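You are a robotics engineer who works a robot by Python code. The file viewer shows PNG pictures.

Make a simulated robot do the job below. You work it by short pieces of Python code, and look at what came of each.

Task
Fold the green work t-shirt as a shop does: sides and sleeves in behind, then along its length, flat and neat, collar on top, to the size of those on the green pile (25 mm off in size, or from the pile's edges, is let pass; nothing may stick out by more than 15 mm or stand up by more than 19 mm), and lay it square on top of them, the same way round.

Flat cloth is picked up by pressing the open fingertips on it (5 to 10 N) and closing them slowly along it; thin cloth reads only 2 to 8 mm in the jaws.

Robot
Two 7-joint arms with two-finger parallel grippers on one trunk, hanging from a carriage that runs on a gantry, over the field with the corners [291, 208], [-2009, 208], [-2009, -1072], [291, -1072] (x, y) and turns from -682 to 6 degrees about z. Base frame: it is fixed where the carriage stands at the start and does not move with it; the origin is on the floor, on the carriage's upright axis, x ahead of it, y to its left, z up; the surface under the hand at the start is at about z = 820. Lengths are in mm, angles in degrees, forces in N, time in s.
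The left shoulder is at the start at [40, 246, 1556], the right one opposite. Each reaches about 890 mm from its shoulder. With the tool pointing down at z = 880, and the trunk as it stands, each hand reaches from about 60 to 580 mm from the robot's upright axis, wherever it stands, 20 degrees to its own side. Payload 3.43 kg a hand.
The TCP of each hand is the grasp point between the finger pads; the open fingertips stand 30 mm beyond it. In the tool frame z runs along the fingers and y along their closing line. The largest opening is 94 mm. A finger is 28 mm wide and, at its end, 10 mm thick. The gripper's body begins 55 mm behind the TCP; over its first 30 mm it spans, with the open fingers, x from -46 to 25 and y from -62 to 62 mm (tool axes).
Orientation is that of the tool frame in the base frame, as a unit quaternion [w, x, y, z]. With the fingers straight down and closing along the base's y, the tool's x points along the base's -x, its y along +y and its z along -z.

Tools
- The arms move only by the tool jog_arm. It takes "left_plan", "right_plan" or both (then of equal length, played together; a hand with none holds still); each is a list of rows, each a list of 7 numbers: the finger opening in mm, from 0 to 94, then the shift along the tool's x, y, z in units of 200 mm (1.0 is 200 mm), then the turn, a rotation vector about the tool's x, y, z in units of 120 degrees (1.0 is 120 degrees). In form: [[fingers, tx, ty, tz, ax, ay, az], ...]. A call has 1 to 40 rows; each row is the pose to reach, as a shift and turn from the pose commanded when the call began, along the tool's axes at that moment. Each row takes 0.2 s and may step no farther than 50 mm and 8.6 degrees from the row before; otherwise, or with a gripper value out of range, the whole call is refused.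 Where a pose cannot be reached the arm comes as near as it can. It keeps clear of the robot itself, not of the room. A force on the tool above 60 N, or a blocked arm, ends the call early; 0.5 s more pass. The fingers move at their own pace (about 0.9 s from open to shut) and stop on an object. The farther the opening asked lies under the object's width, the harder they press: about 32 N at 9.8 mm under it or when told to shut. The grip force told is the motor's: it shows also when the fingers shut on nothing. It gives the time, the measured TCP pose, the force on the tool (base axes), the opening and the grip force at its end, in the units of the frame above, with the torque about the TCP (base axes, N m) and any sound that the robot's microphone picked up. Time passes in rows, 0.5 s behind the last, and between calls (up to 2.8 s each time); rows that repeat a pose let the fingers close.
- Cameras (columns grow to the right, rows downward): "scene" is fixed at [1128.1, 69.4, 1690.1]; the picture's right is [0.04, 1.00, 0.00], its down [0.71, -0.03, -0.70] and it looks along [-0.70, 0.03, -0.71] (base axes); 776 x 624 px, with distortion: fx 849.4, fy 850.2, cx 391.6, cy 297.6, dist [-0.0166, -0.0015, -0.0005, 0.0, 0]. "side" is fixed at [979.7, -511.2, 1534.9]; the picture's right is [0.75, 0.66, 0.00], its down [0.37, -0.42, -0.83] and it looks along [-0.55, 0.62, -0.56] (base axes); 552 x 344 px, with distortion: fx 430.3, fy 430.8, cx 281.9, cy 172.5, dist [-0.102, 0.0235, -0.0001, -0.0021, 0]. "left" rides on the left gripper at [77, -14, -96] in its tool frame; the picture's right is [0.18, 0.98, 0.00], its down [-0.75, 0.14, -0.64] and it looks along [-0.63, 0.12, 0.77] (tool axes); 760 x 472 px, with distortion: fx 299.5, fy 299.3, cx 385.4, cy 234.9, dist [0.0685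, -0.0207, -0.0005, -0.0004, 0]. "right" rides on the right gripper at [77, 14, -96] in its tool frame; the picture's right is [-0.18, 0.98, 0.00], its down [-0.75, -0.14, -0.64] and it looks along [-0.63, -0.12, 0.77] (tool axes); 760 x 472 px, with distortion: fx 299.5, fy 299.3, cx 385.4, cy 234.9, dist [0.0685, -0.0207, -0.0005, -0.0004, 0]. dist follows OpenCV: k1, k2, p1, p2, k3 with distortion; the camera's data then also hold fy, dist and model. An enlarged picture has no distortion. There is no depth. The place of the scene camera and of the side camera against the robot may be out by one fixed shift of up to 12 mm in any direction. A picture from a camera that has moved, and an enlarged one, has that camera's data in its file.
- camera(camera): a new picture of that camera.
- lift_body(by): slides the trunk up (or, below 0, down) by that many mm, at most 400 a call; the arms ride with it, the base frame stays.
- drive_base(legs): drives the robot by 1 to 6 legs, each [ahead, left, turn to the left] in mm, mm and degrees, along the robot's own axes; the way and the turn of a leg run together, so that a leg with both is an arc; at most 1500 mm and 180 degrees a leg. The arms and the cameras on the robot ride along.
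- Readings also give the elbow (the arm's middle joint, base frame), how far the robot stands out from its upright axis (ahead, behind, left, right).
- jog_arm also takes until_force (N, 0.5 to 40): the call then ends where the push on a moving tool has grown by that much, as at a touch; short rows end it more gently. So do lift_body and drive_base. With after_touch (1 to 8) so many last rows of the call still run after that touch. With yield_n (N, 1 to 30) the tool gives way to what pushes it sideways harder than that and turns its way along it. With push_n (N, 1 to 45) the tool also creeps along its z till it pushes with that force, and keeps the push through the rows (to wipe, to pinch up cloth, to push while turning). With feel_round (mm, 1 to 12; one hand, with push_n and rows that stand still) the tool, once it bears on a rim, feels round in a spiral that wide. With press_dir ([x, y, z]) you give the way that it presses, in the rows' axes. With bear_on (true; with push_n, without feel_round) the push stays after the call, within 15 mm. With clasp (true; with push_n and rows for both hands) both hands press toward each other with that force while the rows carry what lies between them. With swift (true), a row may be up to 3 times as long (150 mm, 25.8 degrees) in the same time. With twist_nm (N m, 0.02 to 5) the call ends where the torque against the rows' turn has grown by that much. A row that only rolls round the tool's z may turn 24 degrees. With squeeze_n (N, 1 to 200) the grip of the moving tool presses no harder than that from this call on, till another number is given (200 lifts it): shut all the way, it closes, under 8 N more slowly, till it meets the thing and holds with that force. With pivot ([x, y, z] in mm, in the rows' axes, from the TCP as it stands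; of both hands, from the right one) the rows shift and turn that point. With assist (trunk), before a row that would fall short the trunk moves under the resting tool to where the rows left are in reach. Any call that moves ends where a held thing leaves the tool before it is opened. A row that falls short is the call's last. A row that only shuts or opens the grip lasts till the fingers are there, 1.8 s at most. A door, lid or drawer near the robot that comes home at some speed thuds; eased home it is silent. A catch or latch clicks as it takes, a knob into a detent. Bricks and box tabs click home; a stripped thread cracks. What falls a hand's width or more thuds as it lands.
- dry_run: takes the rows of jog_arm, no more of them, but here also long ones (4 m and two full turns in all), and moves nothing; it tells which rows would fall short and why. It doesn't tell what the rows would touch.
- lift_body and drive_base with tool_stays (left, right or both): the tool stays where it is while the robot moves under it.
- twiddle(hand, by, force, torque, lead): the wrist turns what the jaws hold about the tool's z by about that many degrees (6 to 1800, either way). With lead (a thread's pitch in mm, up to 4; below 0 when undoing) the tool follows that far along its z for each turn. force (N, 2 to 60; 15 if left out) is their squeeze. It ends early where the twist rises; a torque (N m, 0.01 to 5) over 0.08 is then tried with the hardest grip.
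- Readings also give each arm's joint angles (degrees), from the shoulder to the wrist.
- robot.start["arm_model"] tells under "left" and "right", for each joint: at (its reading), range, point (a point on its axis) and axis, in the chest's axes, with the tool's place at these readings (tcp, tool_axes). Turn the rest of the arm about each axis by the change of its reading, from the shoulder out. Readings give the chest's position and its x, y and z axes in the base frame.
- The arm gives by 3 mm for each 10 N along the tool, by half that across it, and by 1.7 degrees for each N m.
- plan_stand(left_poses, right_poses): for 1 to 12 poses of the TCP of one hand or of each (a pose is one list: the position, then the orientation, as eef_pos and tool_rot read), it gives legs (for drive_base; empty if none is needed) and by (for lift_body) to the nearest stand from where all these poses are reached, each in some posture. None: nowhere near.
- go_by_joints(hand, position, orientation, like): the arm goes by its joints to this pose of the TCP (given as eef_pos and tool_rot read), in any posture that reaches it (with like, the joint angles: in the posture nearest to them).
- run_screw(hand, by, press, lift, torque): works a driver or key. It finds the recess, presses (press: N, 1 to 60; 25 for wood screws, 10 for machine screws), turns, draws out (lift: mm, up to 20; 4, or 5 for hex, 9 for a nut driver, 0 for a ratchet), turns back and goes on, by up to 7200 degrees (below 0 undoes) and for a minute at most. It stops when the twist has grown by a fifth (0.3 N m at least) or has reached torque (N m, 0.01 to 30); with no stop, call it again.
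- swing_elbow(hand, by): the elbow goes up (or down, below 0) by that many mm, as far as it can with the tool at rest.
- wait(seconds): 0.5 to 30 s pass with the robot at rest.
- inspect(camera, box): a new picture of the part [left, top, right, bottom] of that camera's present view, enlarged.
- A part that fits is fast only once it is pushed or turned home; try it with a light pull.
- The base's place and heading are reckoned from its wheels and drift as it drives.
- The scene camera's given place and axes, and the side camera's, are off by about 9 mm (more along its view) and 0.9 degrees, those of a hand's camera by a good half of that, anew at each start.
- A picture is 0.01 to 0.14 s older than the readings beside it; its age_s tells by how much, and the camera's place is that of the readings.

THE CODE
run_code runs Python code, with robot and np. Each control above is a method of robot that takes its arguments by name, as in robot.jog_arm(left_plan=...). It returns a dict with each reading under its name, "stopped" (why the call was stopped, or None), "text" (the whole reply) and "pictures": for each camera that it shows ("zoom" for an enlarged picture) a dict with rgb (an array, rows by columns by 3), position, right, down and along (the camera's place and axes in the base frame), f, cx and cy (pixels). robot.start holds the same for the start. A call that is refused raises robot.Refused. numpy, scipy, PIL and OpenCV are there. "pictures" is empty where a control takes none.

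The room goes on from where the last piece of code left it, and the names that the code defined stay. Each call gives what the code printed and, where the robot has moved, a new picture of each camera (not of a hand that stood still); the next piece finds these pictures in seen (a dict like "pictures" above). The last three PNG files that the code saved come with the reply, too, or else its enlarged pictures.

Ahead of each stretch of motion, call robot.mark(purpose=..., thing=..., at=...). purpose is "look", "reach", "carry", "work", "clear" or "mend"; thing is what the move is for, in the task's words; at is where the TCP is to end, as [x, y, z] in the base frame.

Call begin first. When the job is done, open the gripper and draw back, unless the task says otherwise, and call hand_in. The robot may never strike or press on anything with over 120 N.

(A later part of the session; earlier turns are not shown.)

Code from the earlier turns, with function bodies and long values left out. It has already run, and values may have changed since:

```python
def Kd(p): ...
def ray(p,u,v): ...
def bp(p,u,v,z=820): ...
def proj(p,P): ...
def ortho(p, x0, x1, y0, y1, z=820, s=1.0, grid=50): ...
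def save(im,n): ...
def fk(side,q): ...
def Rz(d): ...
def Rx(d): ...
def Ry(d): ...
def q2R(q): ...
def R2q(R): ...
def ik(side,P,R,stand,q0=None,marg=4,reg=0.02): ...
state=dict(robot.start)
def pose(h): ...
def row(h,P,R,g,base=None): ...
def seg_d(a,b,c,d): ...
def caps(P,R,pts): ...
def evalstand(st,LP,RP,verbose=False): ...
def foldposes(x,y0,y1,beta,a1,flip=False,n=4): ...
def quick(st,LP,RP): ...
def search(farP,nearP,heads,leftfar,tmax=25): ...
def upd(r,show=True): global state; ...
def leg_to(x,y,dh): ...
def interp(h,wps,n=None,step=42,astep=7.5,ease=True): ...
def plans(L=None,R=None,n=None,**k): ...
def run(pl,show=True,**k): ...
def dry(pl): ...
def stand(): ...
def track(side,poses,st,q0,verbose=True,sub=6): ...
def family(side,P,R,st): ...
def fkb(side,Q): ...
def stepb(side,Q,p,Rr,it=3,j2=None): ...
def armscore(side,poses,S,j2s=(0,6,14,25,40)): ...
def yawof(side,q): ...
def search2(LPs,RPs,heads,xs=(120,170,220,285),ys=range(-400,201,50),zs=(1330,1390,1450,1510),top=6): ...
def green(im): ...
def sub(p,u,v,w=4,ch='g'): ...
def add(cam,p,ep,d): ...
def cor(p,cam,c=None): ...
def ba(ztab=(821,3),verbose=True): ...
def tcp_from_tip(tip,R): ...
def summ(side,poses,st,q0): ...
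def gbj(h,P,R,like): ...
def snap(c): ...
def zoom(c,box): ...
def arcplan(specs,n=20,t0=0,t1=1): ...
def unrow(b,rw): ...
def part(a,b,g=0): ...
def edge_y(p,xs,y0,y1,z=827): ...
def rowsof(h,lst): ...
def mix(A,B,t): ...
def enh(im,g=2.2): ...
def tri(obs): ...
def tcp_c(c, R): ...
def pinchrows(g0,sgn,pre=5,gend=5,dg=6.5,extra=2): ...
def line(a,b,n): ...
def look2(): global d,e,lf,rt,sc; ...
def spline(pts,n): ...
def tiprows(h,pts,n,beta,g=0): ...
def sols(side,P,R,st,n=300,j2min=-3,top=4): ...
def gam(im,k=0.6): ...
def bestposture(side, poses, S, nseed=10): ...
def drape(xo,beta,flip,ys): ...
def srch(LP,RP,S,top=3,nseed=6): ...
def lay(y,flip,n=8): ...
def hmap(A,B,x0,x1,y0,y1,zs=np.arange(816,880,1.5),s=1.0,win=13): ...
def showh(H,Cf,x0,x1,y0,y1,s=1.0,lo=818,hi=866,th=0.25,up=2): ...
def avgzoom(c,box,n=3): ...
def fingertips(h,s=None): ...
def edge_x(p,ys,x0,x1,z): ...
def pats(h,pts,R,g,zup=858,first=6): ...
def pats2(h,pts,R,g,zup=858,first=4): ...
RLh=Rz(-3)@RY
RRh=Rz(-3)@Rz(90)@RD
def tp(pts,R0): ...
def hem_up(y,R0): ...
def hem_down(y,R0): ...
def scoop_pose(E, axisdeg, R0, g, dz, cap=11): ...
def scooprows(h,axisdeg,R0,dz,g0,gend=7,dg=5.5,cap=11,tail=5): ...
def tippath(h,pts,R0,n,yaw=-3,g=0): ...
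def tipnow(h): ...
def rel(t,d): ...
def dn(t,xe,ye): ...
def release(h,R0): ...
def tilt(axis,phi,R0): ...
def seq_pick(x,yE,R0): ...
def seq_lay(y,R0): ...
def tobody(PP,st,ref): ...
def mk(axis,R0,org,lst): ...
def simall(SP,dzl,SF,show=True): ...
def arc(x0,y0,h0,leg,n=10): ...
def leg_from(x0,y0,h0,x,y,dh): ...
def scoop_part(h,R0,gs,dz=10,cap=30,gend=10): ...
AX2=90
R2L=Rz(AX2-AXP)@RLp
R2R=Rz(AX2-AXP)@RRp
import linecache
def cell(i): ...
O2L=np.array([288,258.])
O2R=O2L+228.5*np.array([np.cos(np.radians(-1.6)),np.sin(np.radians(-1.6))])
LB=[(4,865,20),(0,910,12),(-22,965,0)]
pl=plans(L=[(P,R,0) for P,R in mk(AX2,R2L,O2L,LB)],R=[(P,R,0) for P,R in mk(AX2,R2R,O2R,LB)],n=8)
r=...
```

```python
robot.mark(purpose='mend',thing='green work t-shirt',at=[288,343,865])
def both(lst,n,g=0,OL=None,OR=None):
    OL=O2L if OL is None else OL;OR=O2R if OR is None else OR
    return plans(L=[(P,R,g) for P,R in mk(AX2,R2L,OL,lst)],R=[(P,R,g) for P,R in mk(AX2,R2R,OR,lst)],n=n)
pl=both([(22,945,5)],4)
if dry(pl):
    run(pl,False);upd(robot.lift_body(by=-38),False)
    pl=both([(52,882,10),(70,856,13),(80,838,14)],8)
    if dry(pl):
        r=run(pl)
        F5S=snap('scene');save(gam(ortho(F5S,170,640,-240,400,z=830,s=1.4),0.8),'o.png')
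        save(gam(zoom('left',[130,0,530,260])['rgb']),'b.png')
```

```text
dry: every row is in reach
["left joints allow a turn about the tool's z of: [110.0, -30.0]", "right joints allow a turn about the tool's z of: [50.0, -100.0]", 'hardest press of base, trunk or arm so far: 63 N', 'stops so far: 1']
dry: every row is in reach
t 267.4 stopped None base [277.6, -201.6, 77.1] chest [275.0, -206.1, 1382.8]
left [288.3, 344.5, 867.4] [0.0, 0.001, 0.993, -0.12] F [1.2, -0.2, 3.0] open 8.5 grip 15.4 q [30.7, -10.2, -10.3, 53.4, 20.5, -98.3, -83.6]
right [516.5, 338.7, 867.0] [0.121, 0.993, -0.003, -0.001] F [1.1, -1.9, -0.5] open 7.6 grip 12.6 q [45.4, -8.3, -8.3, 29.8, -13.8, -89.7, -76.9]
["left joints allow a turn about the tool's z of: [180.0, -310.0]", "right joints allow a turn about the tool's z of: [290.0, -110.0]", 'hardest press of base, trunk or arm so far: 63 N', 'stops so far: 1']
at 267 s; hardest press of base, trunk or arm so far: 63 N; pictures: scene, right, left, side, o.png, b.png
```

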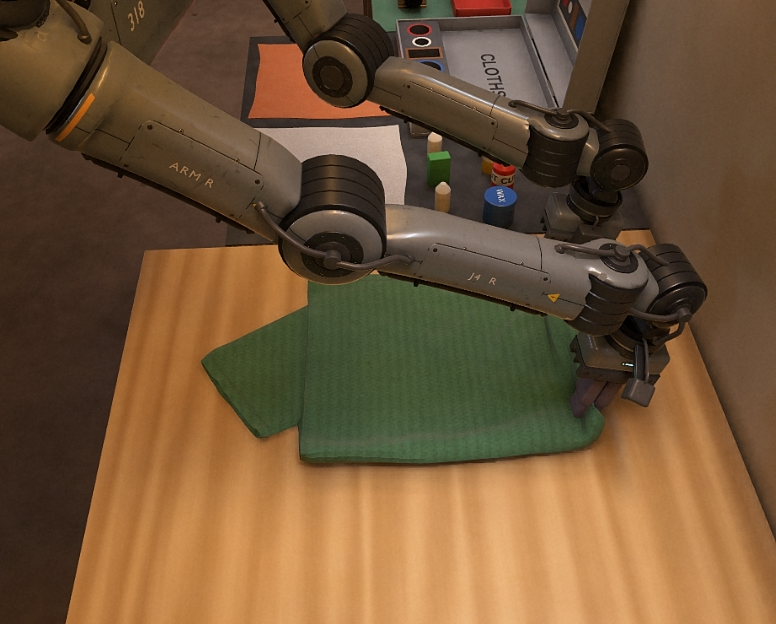

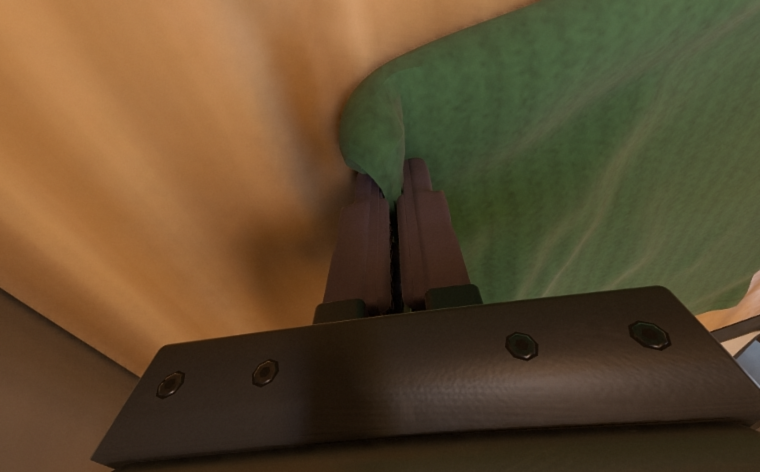

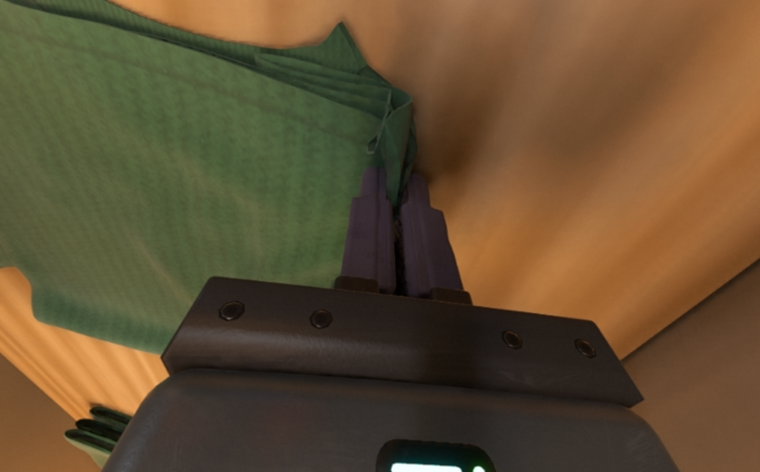

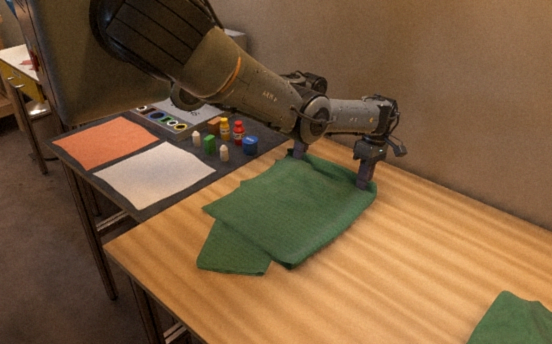

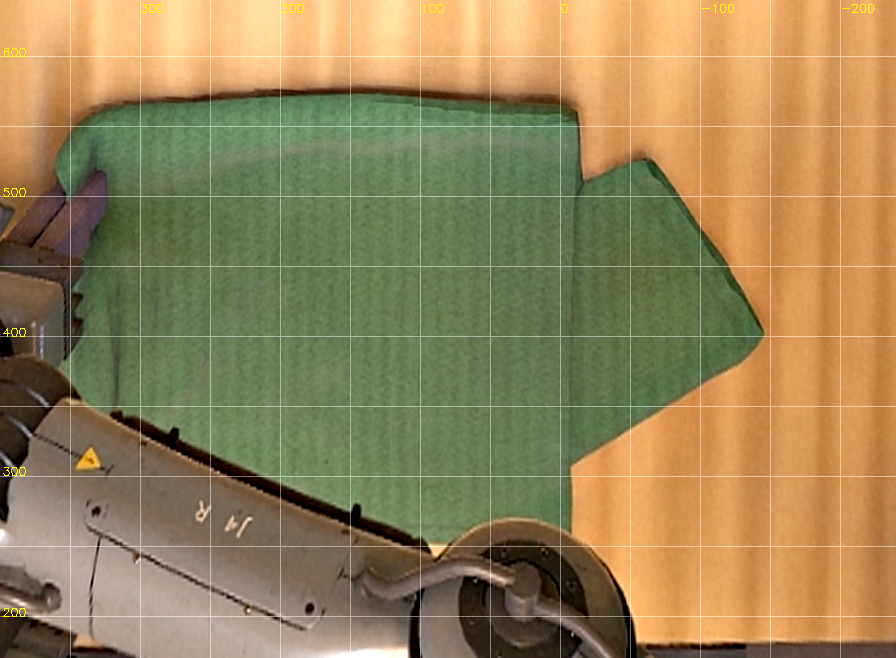

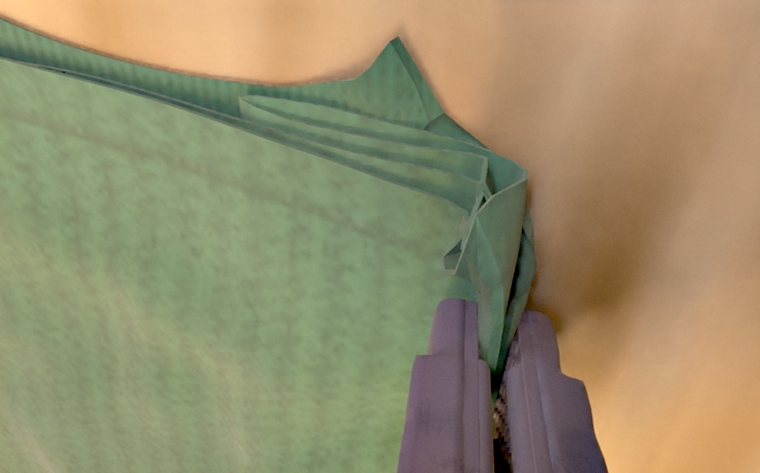

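```python
robot.mark(purpose='clear',thing='green work t-shirt',at=[288,340,935])
seq=[(3,838,14,24),(14,838,12,44),(22,839,10,48),(25,841,8,48),(34,842,5,48),(43,838,2,48),(47,833,0,48),(47,833,0,48),(46,848,0,46),(30,880,-2,44),(5,905,-3,44)]
pl={}
for h,R0 in(('left',R2L),('right',R2R)):
    t=tipnow(h);pl[h+'_plan']=[row(h,*mk(AX2,R0,t[:2],[(o,z,ph)])[0],g) for o,z,ph,g in seq]
if dry(pl):
    r=run(pl)
    F6L=snap('left');F6R=snap('right')
    save(gam(zoom('left',[130,0,530,260])['rgb']),'b.png')
```

```text
dry: every row is in reach
t 270.3 stopped None base [277.6, -201.6, 77.1] chest [274.9, -206.2, 1382.8]
left [287.1, 340.3, 934.0] [0.001, -0.003, 1.0, 0.025] F [2.2, -0.4, 2.4] open 44.5 grip 0.0 q [21.4, -2.7, -23.3, 81.1, 24.7, -100.3, -78.4]
right [517.0, 334.4, 934.6] [-0.027, 1.0, 0.002, -0.003] F [0.7, -1.0, 1.0] open 43.6 grip 0.1 q [27.6, -6.7, -6.8, 70.6, -21.1, -96.2, -72.9]
["left joints allow a turn about the tool's z of: [170.0, -60.0]", "right joints allow a turn about the tool's z of: [340.0, -160.0]", 'hardest press of base, trunk or arm so far: 63 N', 'stops so far: 1']
at 270 s; hardest press of base, trunk or arm so far: 63 N; pictures: scene, right, left, side, b.png
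```

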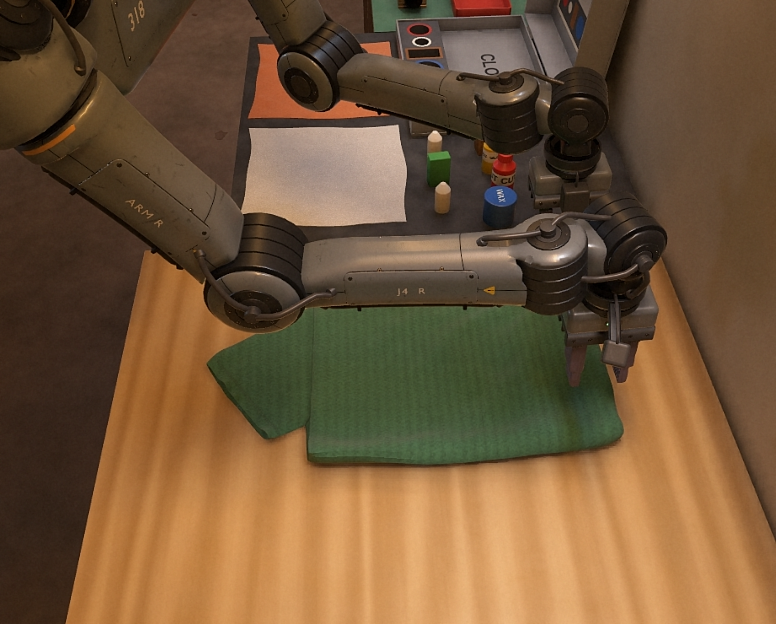

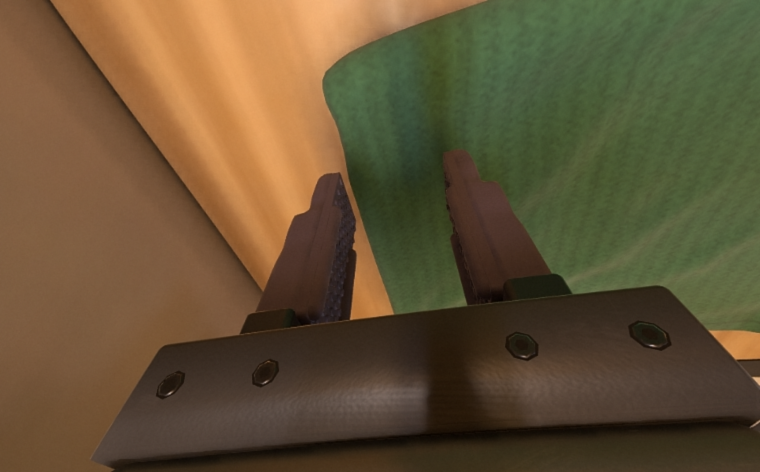

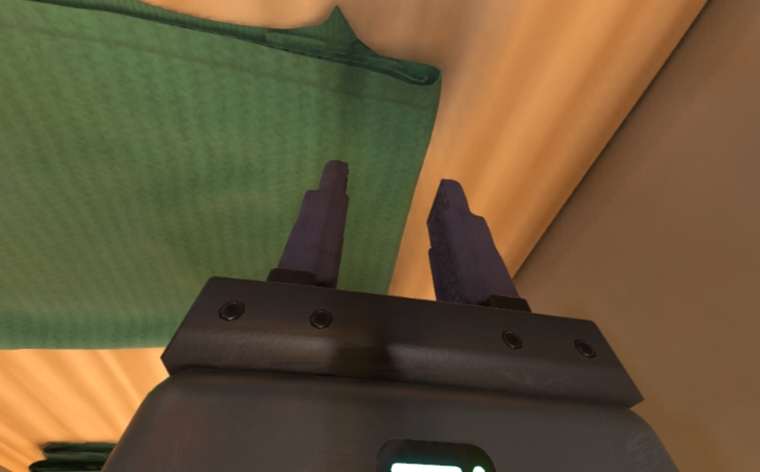

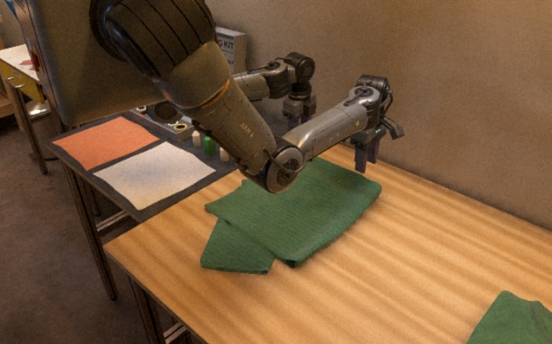

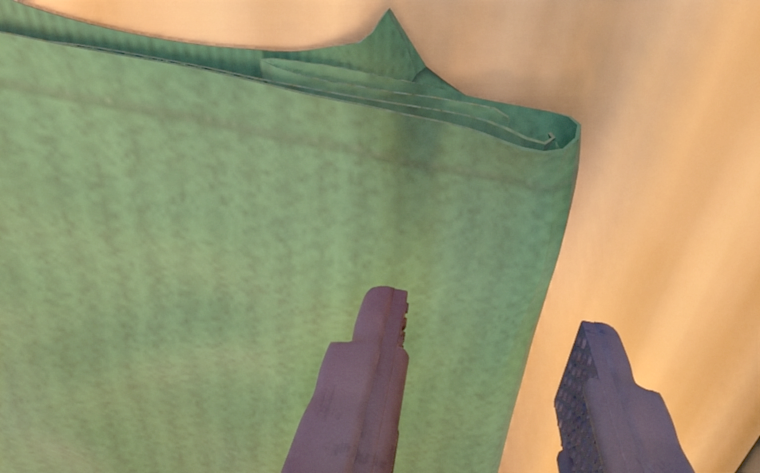

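```python
x0,y0,h0=state['robot x, y, heading']
lg=leg_to(-165,185,-h0);A=arc(x0,y0,h0,lg,8);s=stand()
for nm in('left_eef_pos','left_elbow','right_eef_pos'):
    d=Rz(-s[2])@(np.array(state[nm])-[s[0],s[1],0]);print(nm,d.round(0),[tuple((Rz(a[2])@d+[a[0],a[1],0])[:2].round(0)) for a in A[::2]])
robot.mark(purpose='mend',thing='green work t-shirt hem',at=[365,300,990])
upd(robot.lift_body(by=55),False)
r=robot.drive_base(legs=[lg]);upd(r);print(state['left_elbow'])
G0L=snap('left');G0R=snap('right');G0S=snap('scene')
save(np.hstack([gam(ortho(p,180,600,-160,420,z=832,s=1.0),0.8) for p in(G0S,G0L,G0R)]),'o.png')
```

```text
left_eef_pos [535. 110. 934.] [(np.float64(290.0), np.float64(345.0)), (np.float64(315.0), np.float64(344.0)), (np.float64(339.0), np.float64(334.0)), (np.float64(358.0), np.float64(317.0)), (np.float64(370.0), np.float64(295.0))]
left_elbow [ 189.  218. 1079.] [(np.float64(108.0), np.float64(32.0)), (np.float64(40.0), np.float64(108.0)), (np.float64(1.0), np.float64(203.0)), (np.float64(-4.0), np.float64(305.0)), (np.float64(24.0), np.float64(403.0))]
right_eef_pos [ 581. -115.  935.] [(np.float64(520.0), np.float64(339.0)), (np.float64(530.0), np.float64(262.0)), (np.float64(515.0), np.float64(186.0)), (np.float64(475.0), np.float64(120.0)), (np.float64(416.0), np.float64(70.0))]
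t 280.2 stopped stopped in leg 1: the robot was blocked (the scanner: something stands in an arm's way); the commanded pose is now the measured one base [-148.0, 29.4, 38.1] chest [-151.7, 27.3, 1437.4]
left [203.3, 443.2, 989.5] [0.009, 0.333, 0.943, 0.024] F [0.8, -1.8, 1.1] open 44.5 grip 0.1 q [22.0, -2.5, -24.7, 80.5, 29.4, -100.6, -81.8]
right [377.1, 293.9, 990.2] [-0.026, 0.942, -0.334, 0.007] F [0.6, -1.8, 0.7] open 43.6 grip 0.1 q [27.6, -6.7, -6.8, 70.7, -21.2, -96.3, -72.8]
[-134.0, 318.0, 1135.0]
at 280 s; hardest press of base, trunk or arm so far: 63 N; pictures: scene, right, left, side, o.png
```

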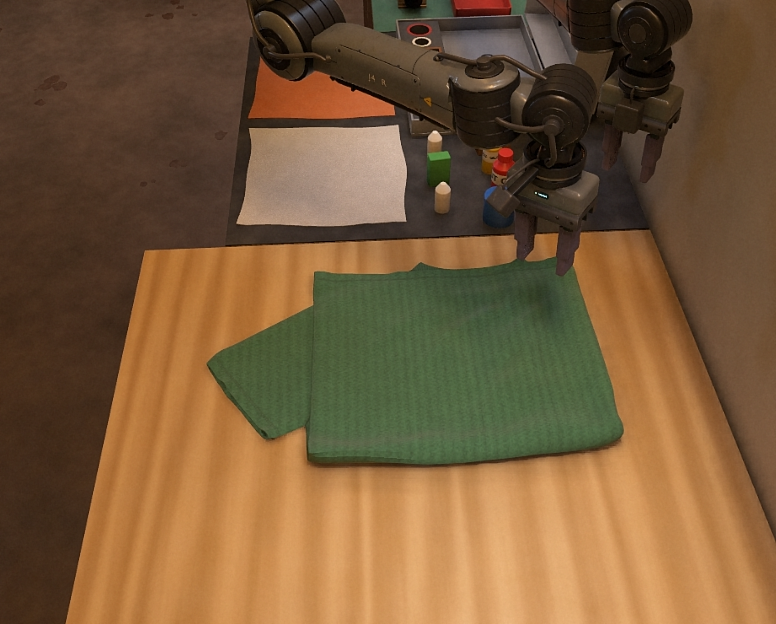

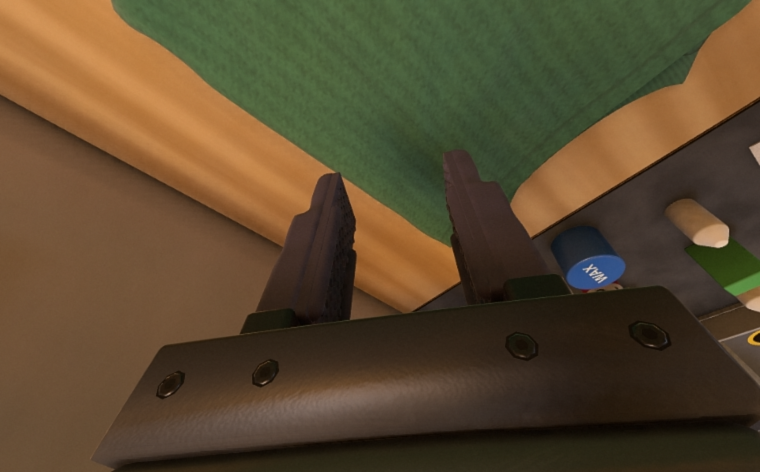

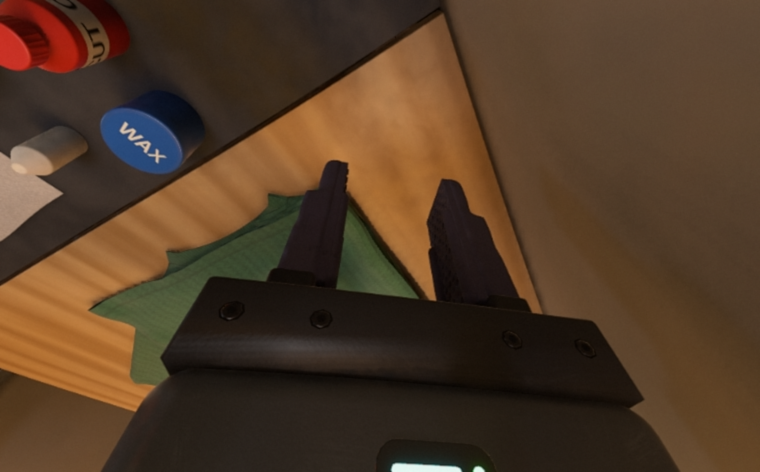

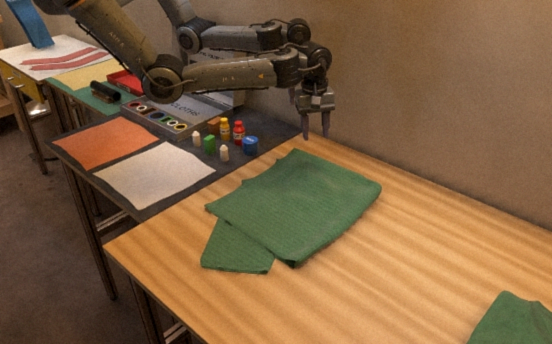

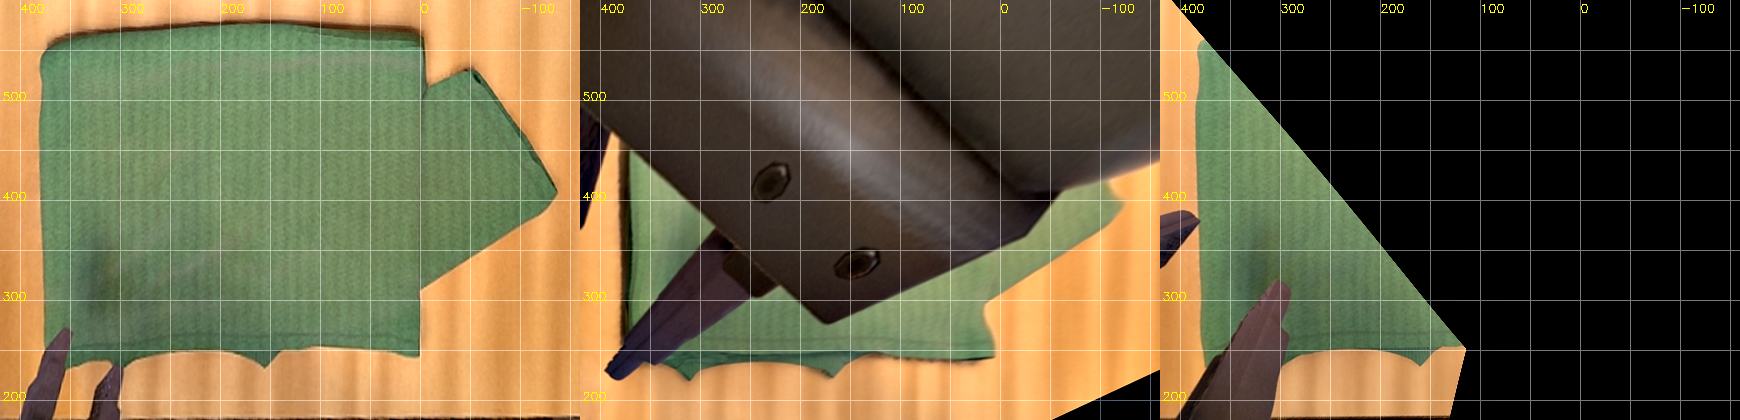

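```python
print(r['text'][-350:])
x0,y0,h0=state['robot x, y, heading']
l1=leg_to(-160,50,-h0)
robot.mark(purpose='mend',thing='green work t-shirt hem',at=[375,290,990])
r=robot.drive_base(legs=[l1,[0,130,0]]);upd(r);print(state['left_elbow'],r['text'][-120:])
G0L=snap('left');G0R=snap('right');G0S=snap('scene')
save(np.hstack([gam(ortho(p,160,600,-160,420,z=832,s=1.0),0.8) for p in(G0S,G0L,G0R)]),'o.png')
```

```text
ands out: [630.0, 90.0, 310.0, 310.0]
chest position: [-151.7, 27.3, 1437.4]
chest axes: [[0.7871, 0.6168, 0.0], [-0.6168, 0.7871, 0.0], [0.0, 0.0, 1.0]]
hardest press of base, trunk or arm so far: 63 N
stops so far: 2
stopped in leg 1: the robot was blocked (the scanner: something stands in an arm's way); the commanded pose is now the measured one
t 284.3 stopped stopped in leg 2: the robot was blocked (the scanner: something stands in an arm's way); the commanded pose is now the measured one base [-177.8, 46.1, 38.0] chest [-174.0, 48.3, 1437.4]
left [181.0, 464.3, 989.5] [0.009, 0.333, 0.943, 0.024] F [1.4, -2.2, 1.9] open 44.5 grip 0.1 q [22.0, -2.5, -24.7, 80.6, 29.4, -100.6, -81.8]
right [354.8, 315.0, 990.2] [-0.026, 0.942, -0.334, 0.007] F [0.5, -2.2, 1.2] open 43.6 grip 0.0 q [27.6, -6.7, -6.8, 70.7, -21.2, -96.3, -72.8]
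[-157.0, 339.0, 1135.0] leg 2: the robot was blocked (the scanner: something stands in an arm's way); the commanded pose is now the measured one
at 284 s; hardest press of base, trunk or arm so far: 63 N; pictures: scene, right, left, side, o.png
```

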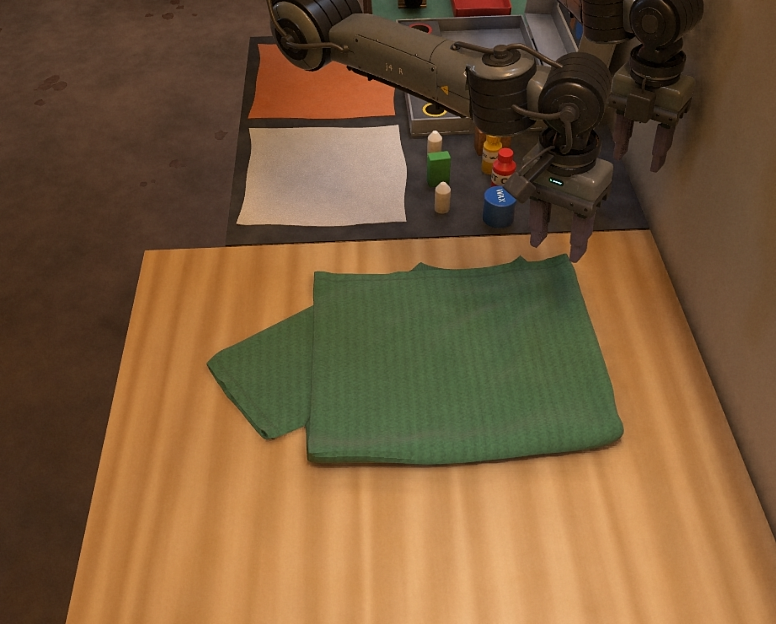

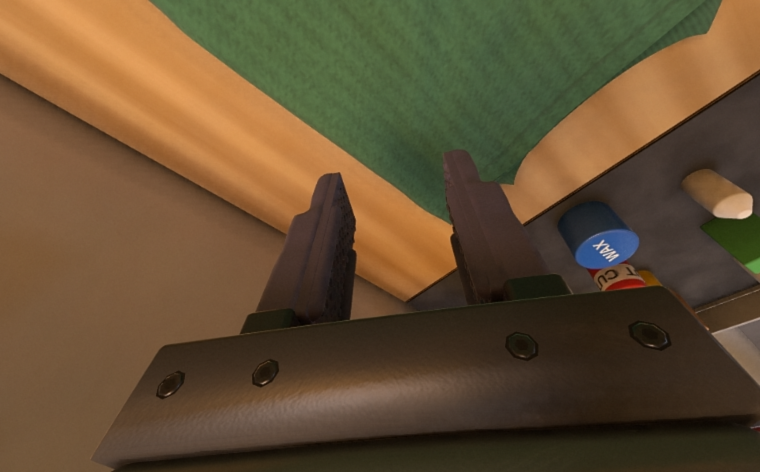

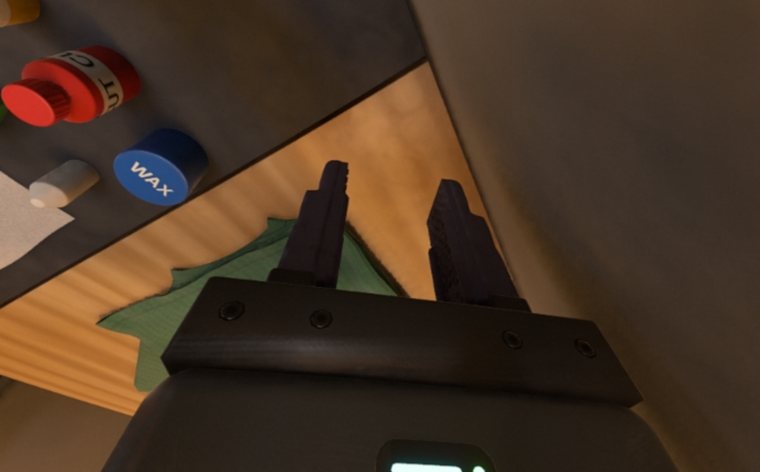

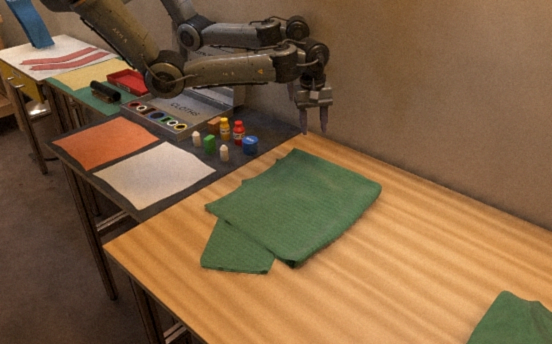

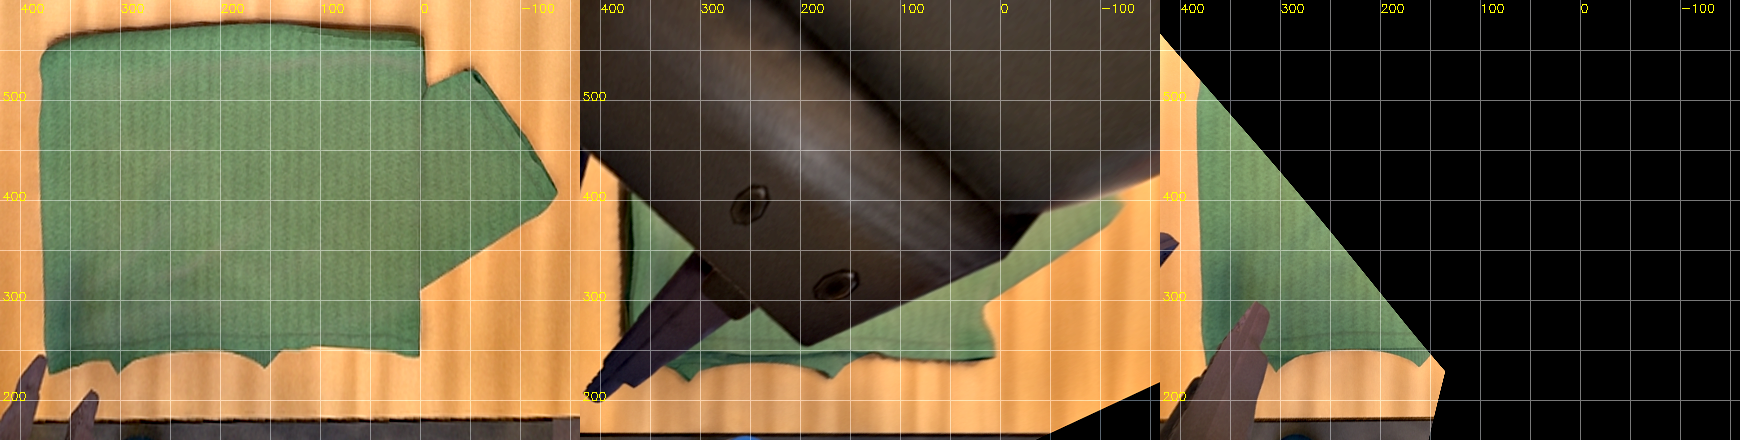

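```python
print(tri([(G0S,506,152),(G0L,30,103)]),tri([(G0S,494,131),(snap('side'),223,118)]))
x0,y0,h0=state['robot x, y, heading'];s=stand()
legs=[leg_from(x0,y0,h0,-150,-215,8),leg_from(-150,-215,h0+8,-150,-215,160),leg_from(-150,-215,h0+168,-160,180,360-h0-168)]
D={nm:Rz(-s[2])@(np.array(state[nm])-[s[0],s[1],0]) for nm in('left_eef_pos','right_eef_pos','left_elbow','right_elbow')}
c=(x0,y0,h0)
for lg in legs:
    A=arc(*c,lg,8);c=A[-1];print(np.round(lg,1))
    for a in A[1:]:print(a.round(0),[ (Rz(a[2])@d+[a[0],a[1],0])[:2].round(0).tolist() for d in D.values()])
```

```text
(array([ 64.3, 300.7, 896.8]), [array([0.5, 0.9]), array([-4.3, -0.1])]) (array([  1.6, 289.8, 894.6]), [array([-0.1, -0.2]), array([0.1, 0.1])])
[-154.2 -212.8    8. ]
[-176.   13.   39.] [[171.0, 435.0], [348.0, 289.0], [-164.0, 304.0], [125.0, -3.0]]
[-174.  -19.   40.] [[166.0, 409.0], [345.0, 265.0], [-167.0, 272.0], [127.0, -30.0]]
[-172.  -52.   41.] [[161.0, 382.0], [342.0, 242.0], [-170.0, 239.0], [130.0, -58.0]]
[-168.  -85.   42.] [[157.0, 355.0], [340.0, 218.0], [-172.0, 206.0], [133.0, -85.0]]
[-165. -118.   43.] [[153.0, 328.0], [339.0, 194.0], [-173.0, 174.0], [137.0, -113.0]]
[-160. -150.   44.] [[149.0, 301.0], [338.0, 170.0], [-174.0, 141.0], [141.0, -140.0]]
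[-155. -183.   45.] [[146.0, 274.0], [337.0, 147.0], [-174.0, 108.0], [146.0, -167.0]]
[-150. -215.   46.] [[144.0, 246.0], [337.0, 123.0], [-174.0, 75.0], [151.0, -194.0]]
[  0.  -0. 160.]
[-150. -215.   66.] [[-32.0, 319.0], [192.0, 269.0], [-271.0, 50.0], [126.0, -92.0]]
[-150. -215.   86.] [[-222.0, 327.0], [6.0, 356.0], [-355.0, -8.0], [67.0, -6.0]]
[-150. -215.  106.] [[-403.0, 270.0], [-199.0, 375.0], [-413.0, -90.0], [-17.0, 56.0]]
[-150. -215.  126.] [[-553.0, 154.0], [-398.0, 323.0], [-440.0, -188.0], [-118.0, 85.0]]
[-150. -215.  146.] [[-655.0, -6.0], [-567.0, 206.0], [-432.0, -289.0], [-223.0, 78.0]]
[-150. -215.  166.] [[-696.0, -191.0], [-686.0, 38.0], [-390.0, -381.0], [-319.0, 35.0]]
[-150. -215.  186.] [[-672.0, -380.0], [-740.0, -161.0], [-318.0, -453.0], [-394.0, -37.0]]
[-150. -215.  206.] [[-584.0, -548.0], [-723.0, -366.0], [-227.0, -496.0], [-440.0, -132.0]]
[-533.9  109.1  154. ]
[ -88. -187.  225.] [[-388.0, -645.0], [-579.0, -519.0], [-68.0, -478.0], [-389.0, -204.0]]
[ -39. -141.  244.] [[-171.0, -672.0], [-393.0, -615.0], [76.0, -409.0], [-318.0, -256.0]]
[ -8. -81. 264.] [[43.0, -625.0], [-185.0, -646.0], [189.0, -296.0], [-233.0, -281.0]]
[  2. -14. 283.] [[229.0, -511.0], [20.0, -605.0], [258.0, -152.0], [-144.0, -277.0]]
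[-11.  53. 302.] [[367.0, -342.0], [201.0, -500.0], [277.0, 7.0], [-62.0, -244.0]]
[-45. 112. 322.] [[442.0, -137.0], [338.0, -340.0], [241.0, 163.0], [4.0, -186.0]]
[-97. 156. 341.] [[445.0, 82.0], [414.0, -145.0], [157.0, 298.0], [48.0, -109.0]]
[-160.  180.  360.] [[376.0, 289.0], [421.0, 65.0], [32.0, 399.0], [64.0, -22.0]]
at 284 s; hardest press of base, trunk or arm so far: 63 N; pictures: none, as the robot has not moved
```

```python
legs=[leg_from(x0,y0,h0,-150,-280,8),leg_from(-150,-280,h0+8,-150,-280,160),leg_from(-150,-280,h0+168,-160,170,360-h0-168)]
robot.mark(purpose='mend',thing='green work t-shirt hem',at=[375,280,990])
r=robot.drive_base(legs=legs);upd(r);print(state['left_elbow'],r['text'][-120:])
G0L=snap('left');G0R=snap('right');G0S=snap('scene')
save(np.hstack([gam(ortho(p,160,600,-160,420,z=832,s=1.0),0.8) for p in(G0S,G0L,G0R)]),'o.png')
```

```text
t 299.5 stopped None base [-170.7, 178.4, 0.9] chest [-166.1, 178.2, 1437.4]
left [368.2, 295.4, 989.7] [0.016, 0.615, 0.788, 0.019] F [0.3, -2.9, 2.2] open 44.5 grip 0.0 q [22.0, -2.5, -24.7, 80.6, 29.4, -100.6, -81.8]
right [416.6, 71.4, 990.4] [-0.023, 0.787, -0.616, 0.015] F [-0.8, -1.4, 0.6] open 43.6 grip 0.0 q [27.6, -6.7, -6.8, 70.7, -21.2, -96.3, -72.8]
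[23.0, 400.0, 1135.0] 0.9999, -0.0001], [-0.0002, 0.0, 1.0]]
hardest press of base, trunk or arm so far: 63 N
stops so far: 3
cut short: leg 3
at 299 s; hardest press of base, trunk or arm so far: 63 N; pictures: scene, right, left, side, o.png
```

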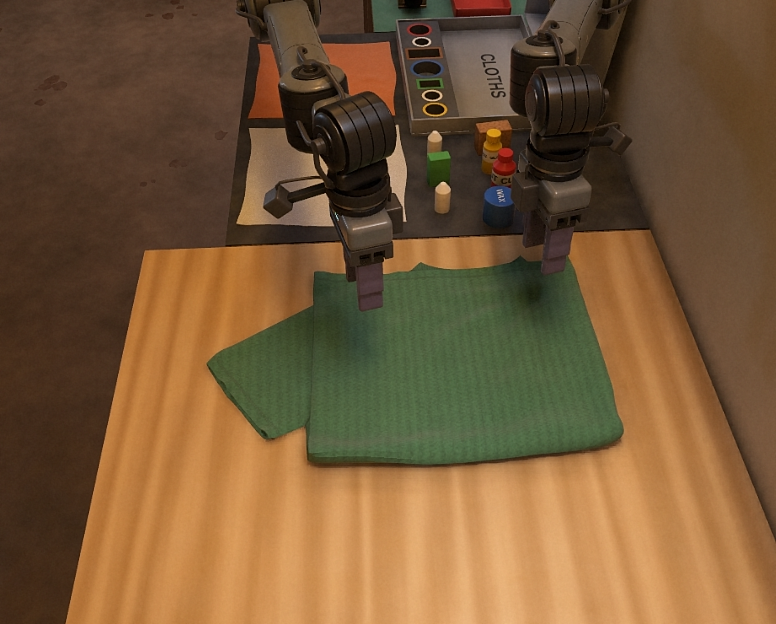

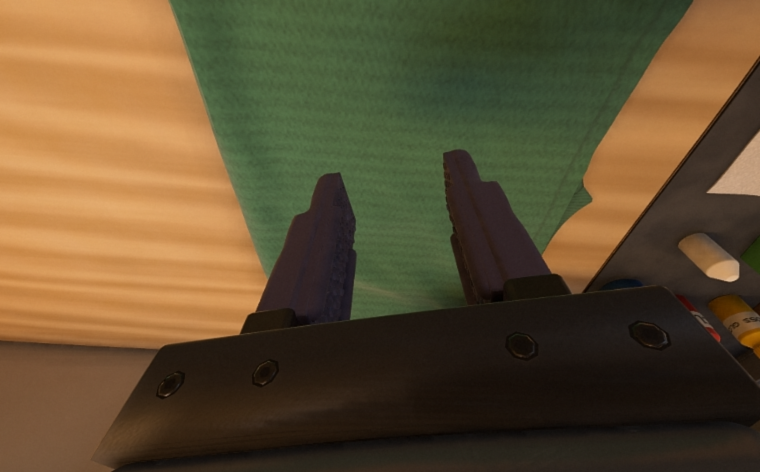

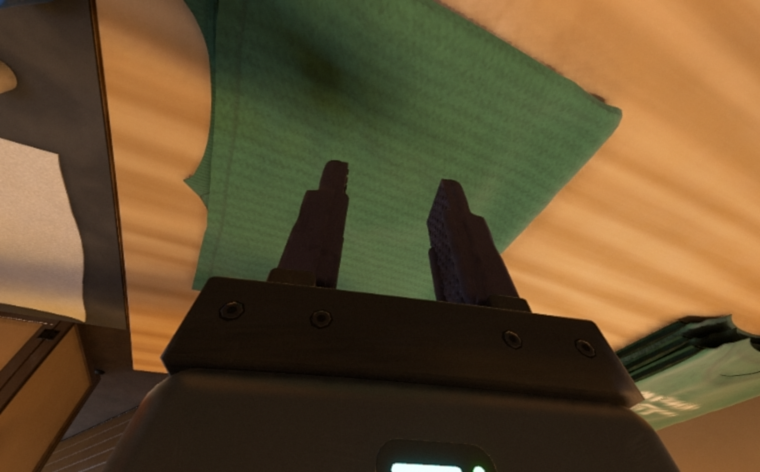

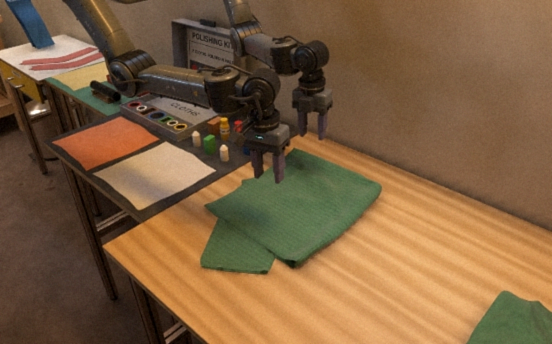

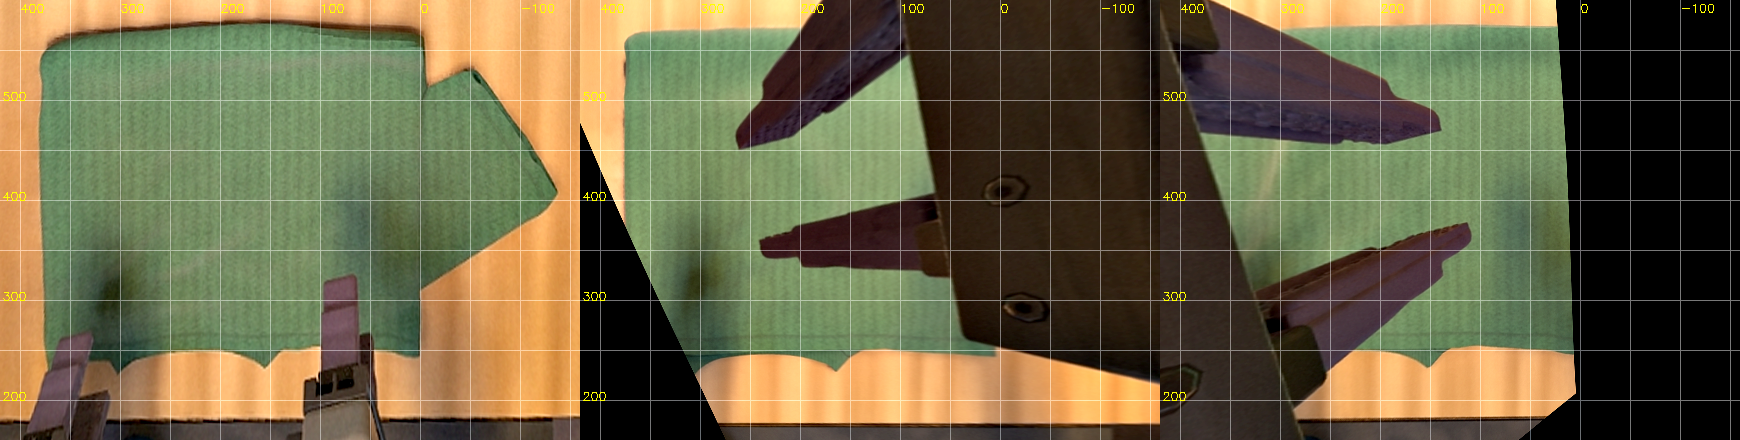

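```python
RL0=Rz(3)@RLh;RR0=Rz(3)@RRh
s=stand();s2=(*s[:3],1490)
for h,y,R0 in(('left',350,RL0),('right',42,RR0)):
    PP=mk(180,R0,(250,y),[(0,865,4),(0,829,6),(-18,830,11),(-30,870,3),(-70,915,-8),(-110,935,-15)])
    track(h,PP,s2,state[h+'_joint angles'])
robot.mark(purpose='mend',thing='green work t-shirt hem',at=[248,350,895])
upd(robot.lift_body(by=53),False)
pl=plans(L=[(*mk(180,RL0,(250,350),[(0,868,4)])[0],46)],R=[(*mk(180,RR0,(254,42),[(0,868,4)])[0],46)])
if dry(pl):
    r=run(pl);print(state['left_elbow'])
    G1L=snap('left');G1R=snap('right')
    save(gam(zoom('left',[270,40,520,260])['rgb']),'a.png');save(gam(zoom('right',[270,40,520,260])['rgb']),'b.png')
    save(np.hstack([gam(ortho(G1L,200,320,270,390,z=832,s=5,grid=10),0.8),gam(ortho(G1R,200,320,-20,100,z=826,s=5,grid=10),0.8)]),'o.png')
```

```text
left [ -2.4  -1.9 -14.   86.4  19.8 -80.  -96.7] 0.0 [-113.6  406.3 1150.7]
left [ -2.6  -3.9 -11.3  80.3  17.5 -71.8 -96.9] 0.0 [-114.4  396.  1151.4]
left [ -2.8  -4.4 -10.6  80.1  16.5 -66.4 -96.8] 0.0 [-115.5  393.6 1151.5]
left [  3.   -2.9 -12.9  81.2  18.8 -81.4 -96.6] 0.0 [ -81.2  401.8 1154.1]
left [ 16.8  -3.5 -12.4  71.1  18.  -96.3 -96.1] 0.0 [  -3.   399.9 1175.4]
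left [ 29.9  -5.5  -9.5  54.1  15.9 -99.6 -96. ] 0.0 [  65.1  390.6 1213.4]
right [ -1.    3.9 -17.   86.6 -13.1 -80.5 -58.9] 0.0 [ -98.2  -80.7 1150.9]
right [ -0.1   5.8 -20.6  80.5 -10.5 -72.5 -58. ] 0.0 [ -93.1  -89.9 1151.7]
right [  0.7   7.9 -24.   80.4  -7.3 -67.7 -57.2] 0.0 [ -88.9 -100.9 1153.1]
right [  4.    1.8 -15.   81.5 -13.7 -81.7 -60.6] 0.0 [ -68.7  -69.2 1154. ]
right [ 16.1  -4.9  -6.3  71.6 -15.7 -96.3 -65.7] 0.0 [   0.8  -33.2 1174.6]
right [ 29.1  -6.6  -3.   55.  -14.4 -99.7 -68.2] 0.0 [  68.2  -23.8 1211.4]
dry: every row is in reach
t 302.9 stopped stopped in row 8 (left hand): the arm was blocked (forearm on something outside); the commanded pose is now the measured one base [-171.0, 178.4, 0.9] chest [-164.5, 179.1, 1490.4]
left [273.7, 345.0, 920.9] [0.027, 0.698, 0.715, 0.032] F [-0.2, -2.2, 2.1] open 44.5 grip 0.0 q [0.9, -1.1, -16.2, 86.9, 20.3, -83.2, -93.6]
right [275.5, 45.9, 917.2] [-0.026, 0.716, -0.697, 0.021] F [-0.5, -0.9, 1.0] open 46.6 grip 0.0 q [2.2, 1.9, -14.5, 85.9, -15.7, -83.8, -60.5]
["left joints allow a turn about the tool's z of: [240.0, -80.0]", "right joints allow a turn about the tool's z of: [150.0, -250.0]", 'the left forearm leant on something, up to 63 N', 'hardest press of base, trunk or arm so far: 63 N', 'stops so far: 4', 'stopped in row 8 (left hand): the arm was blocked (forearm on something outside); the commanded pose is now the measured one']
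[-95.0, 410.0, 1152.0]
at 303 s; hardest press of base, trunk or arm so far: 63 N; pictures: scene, right, left, side, a.png, b.png, o.png
```

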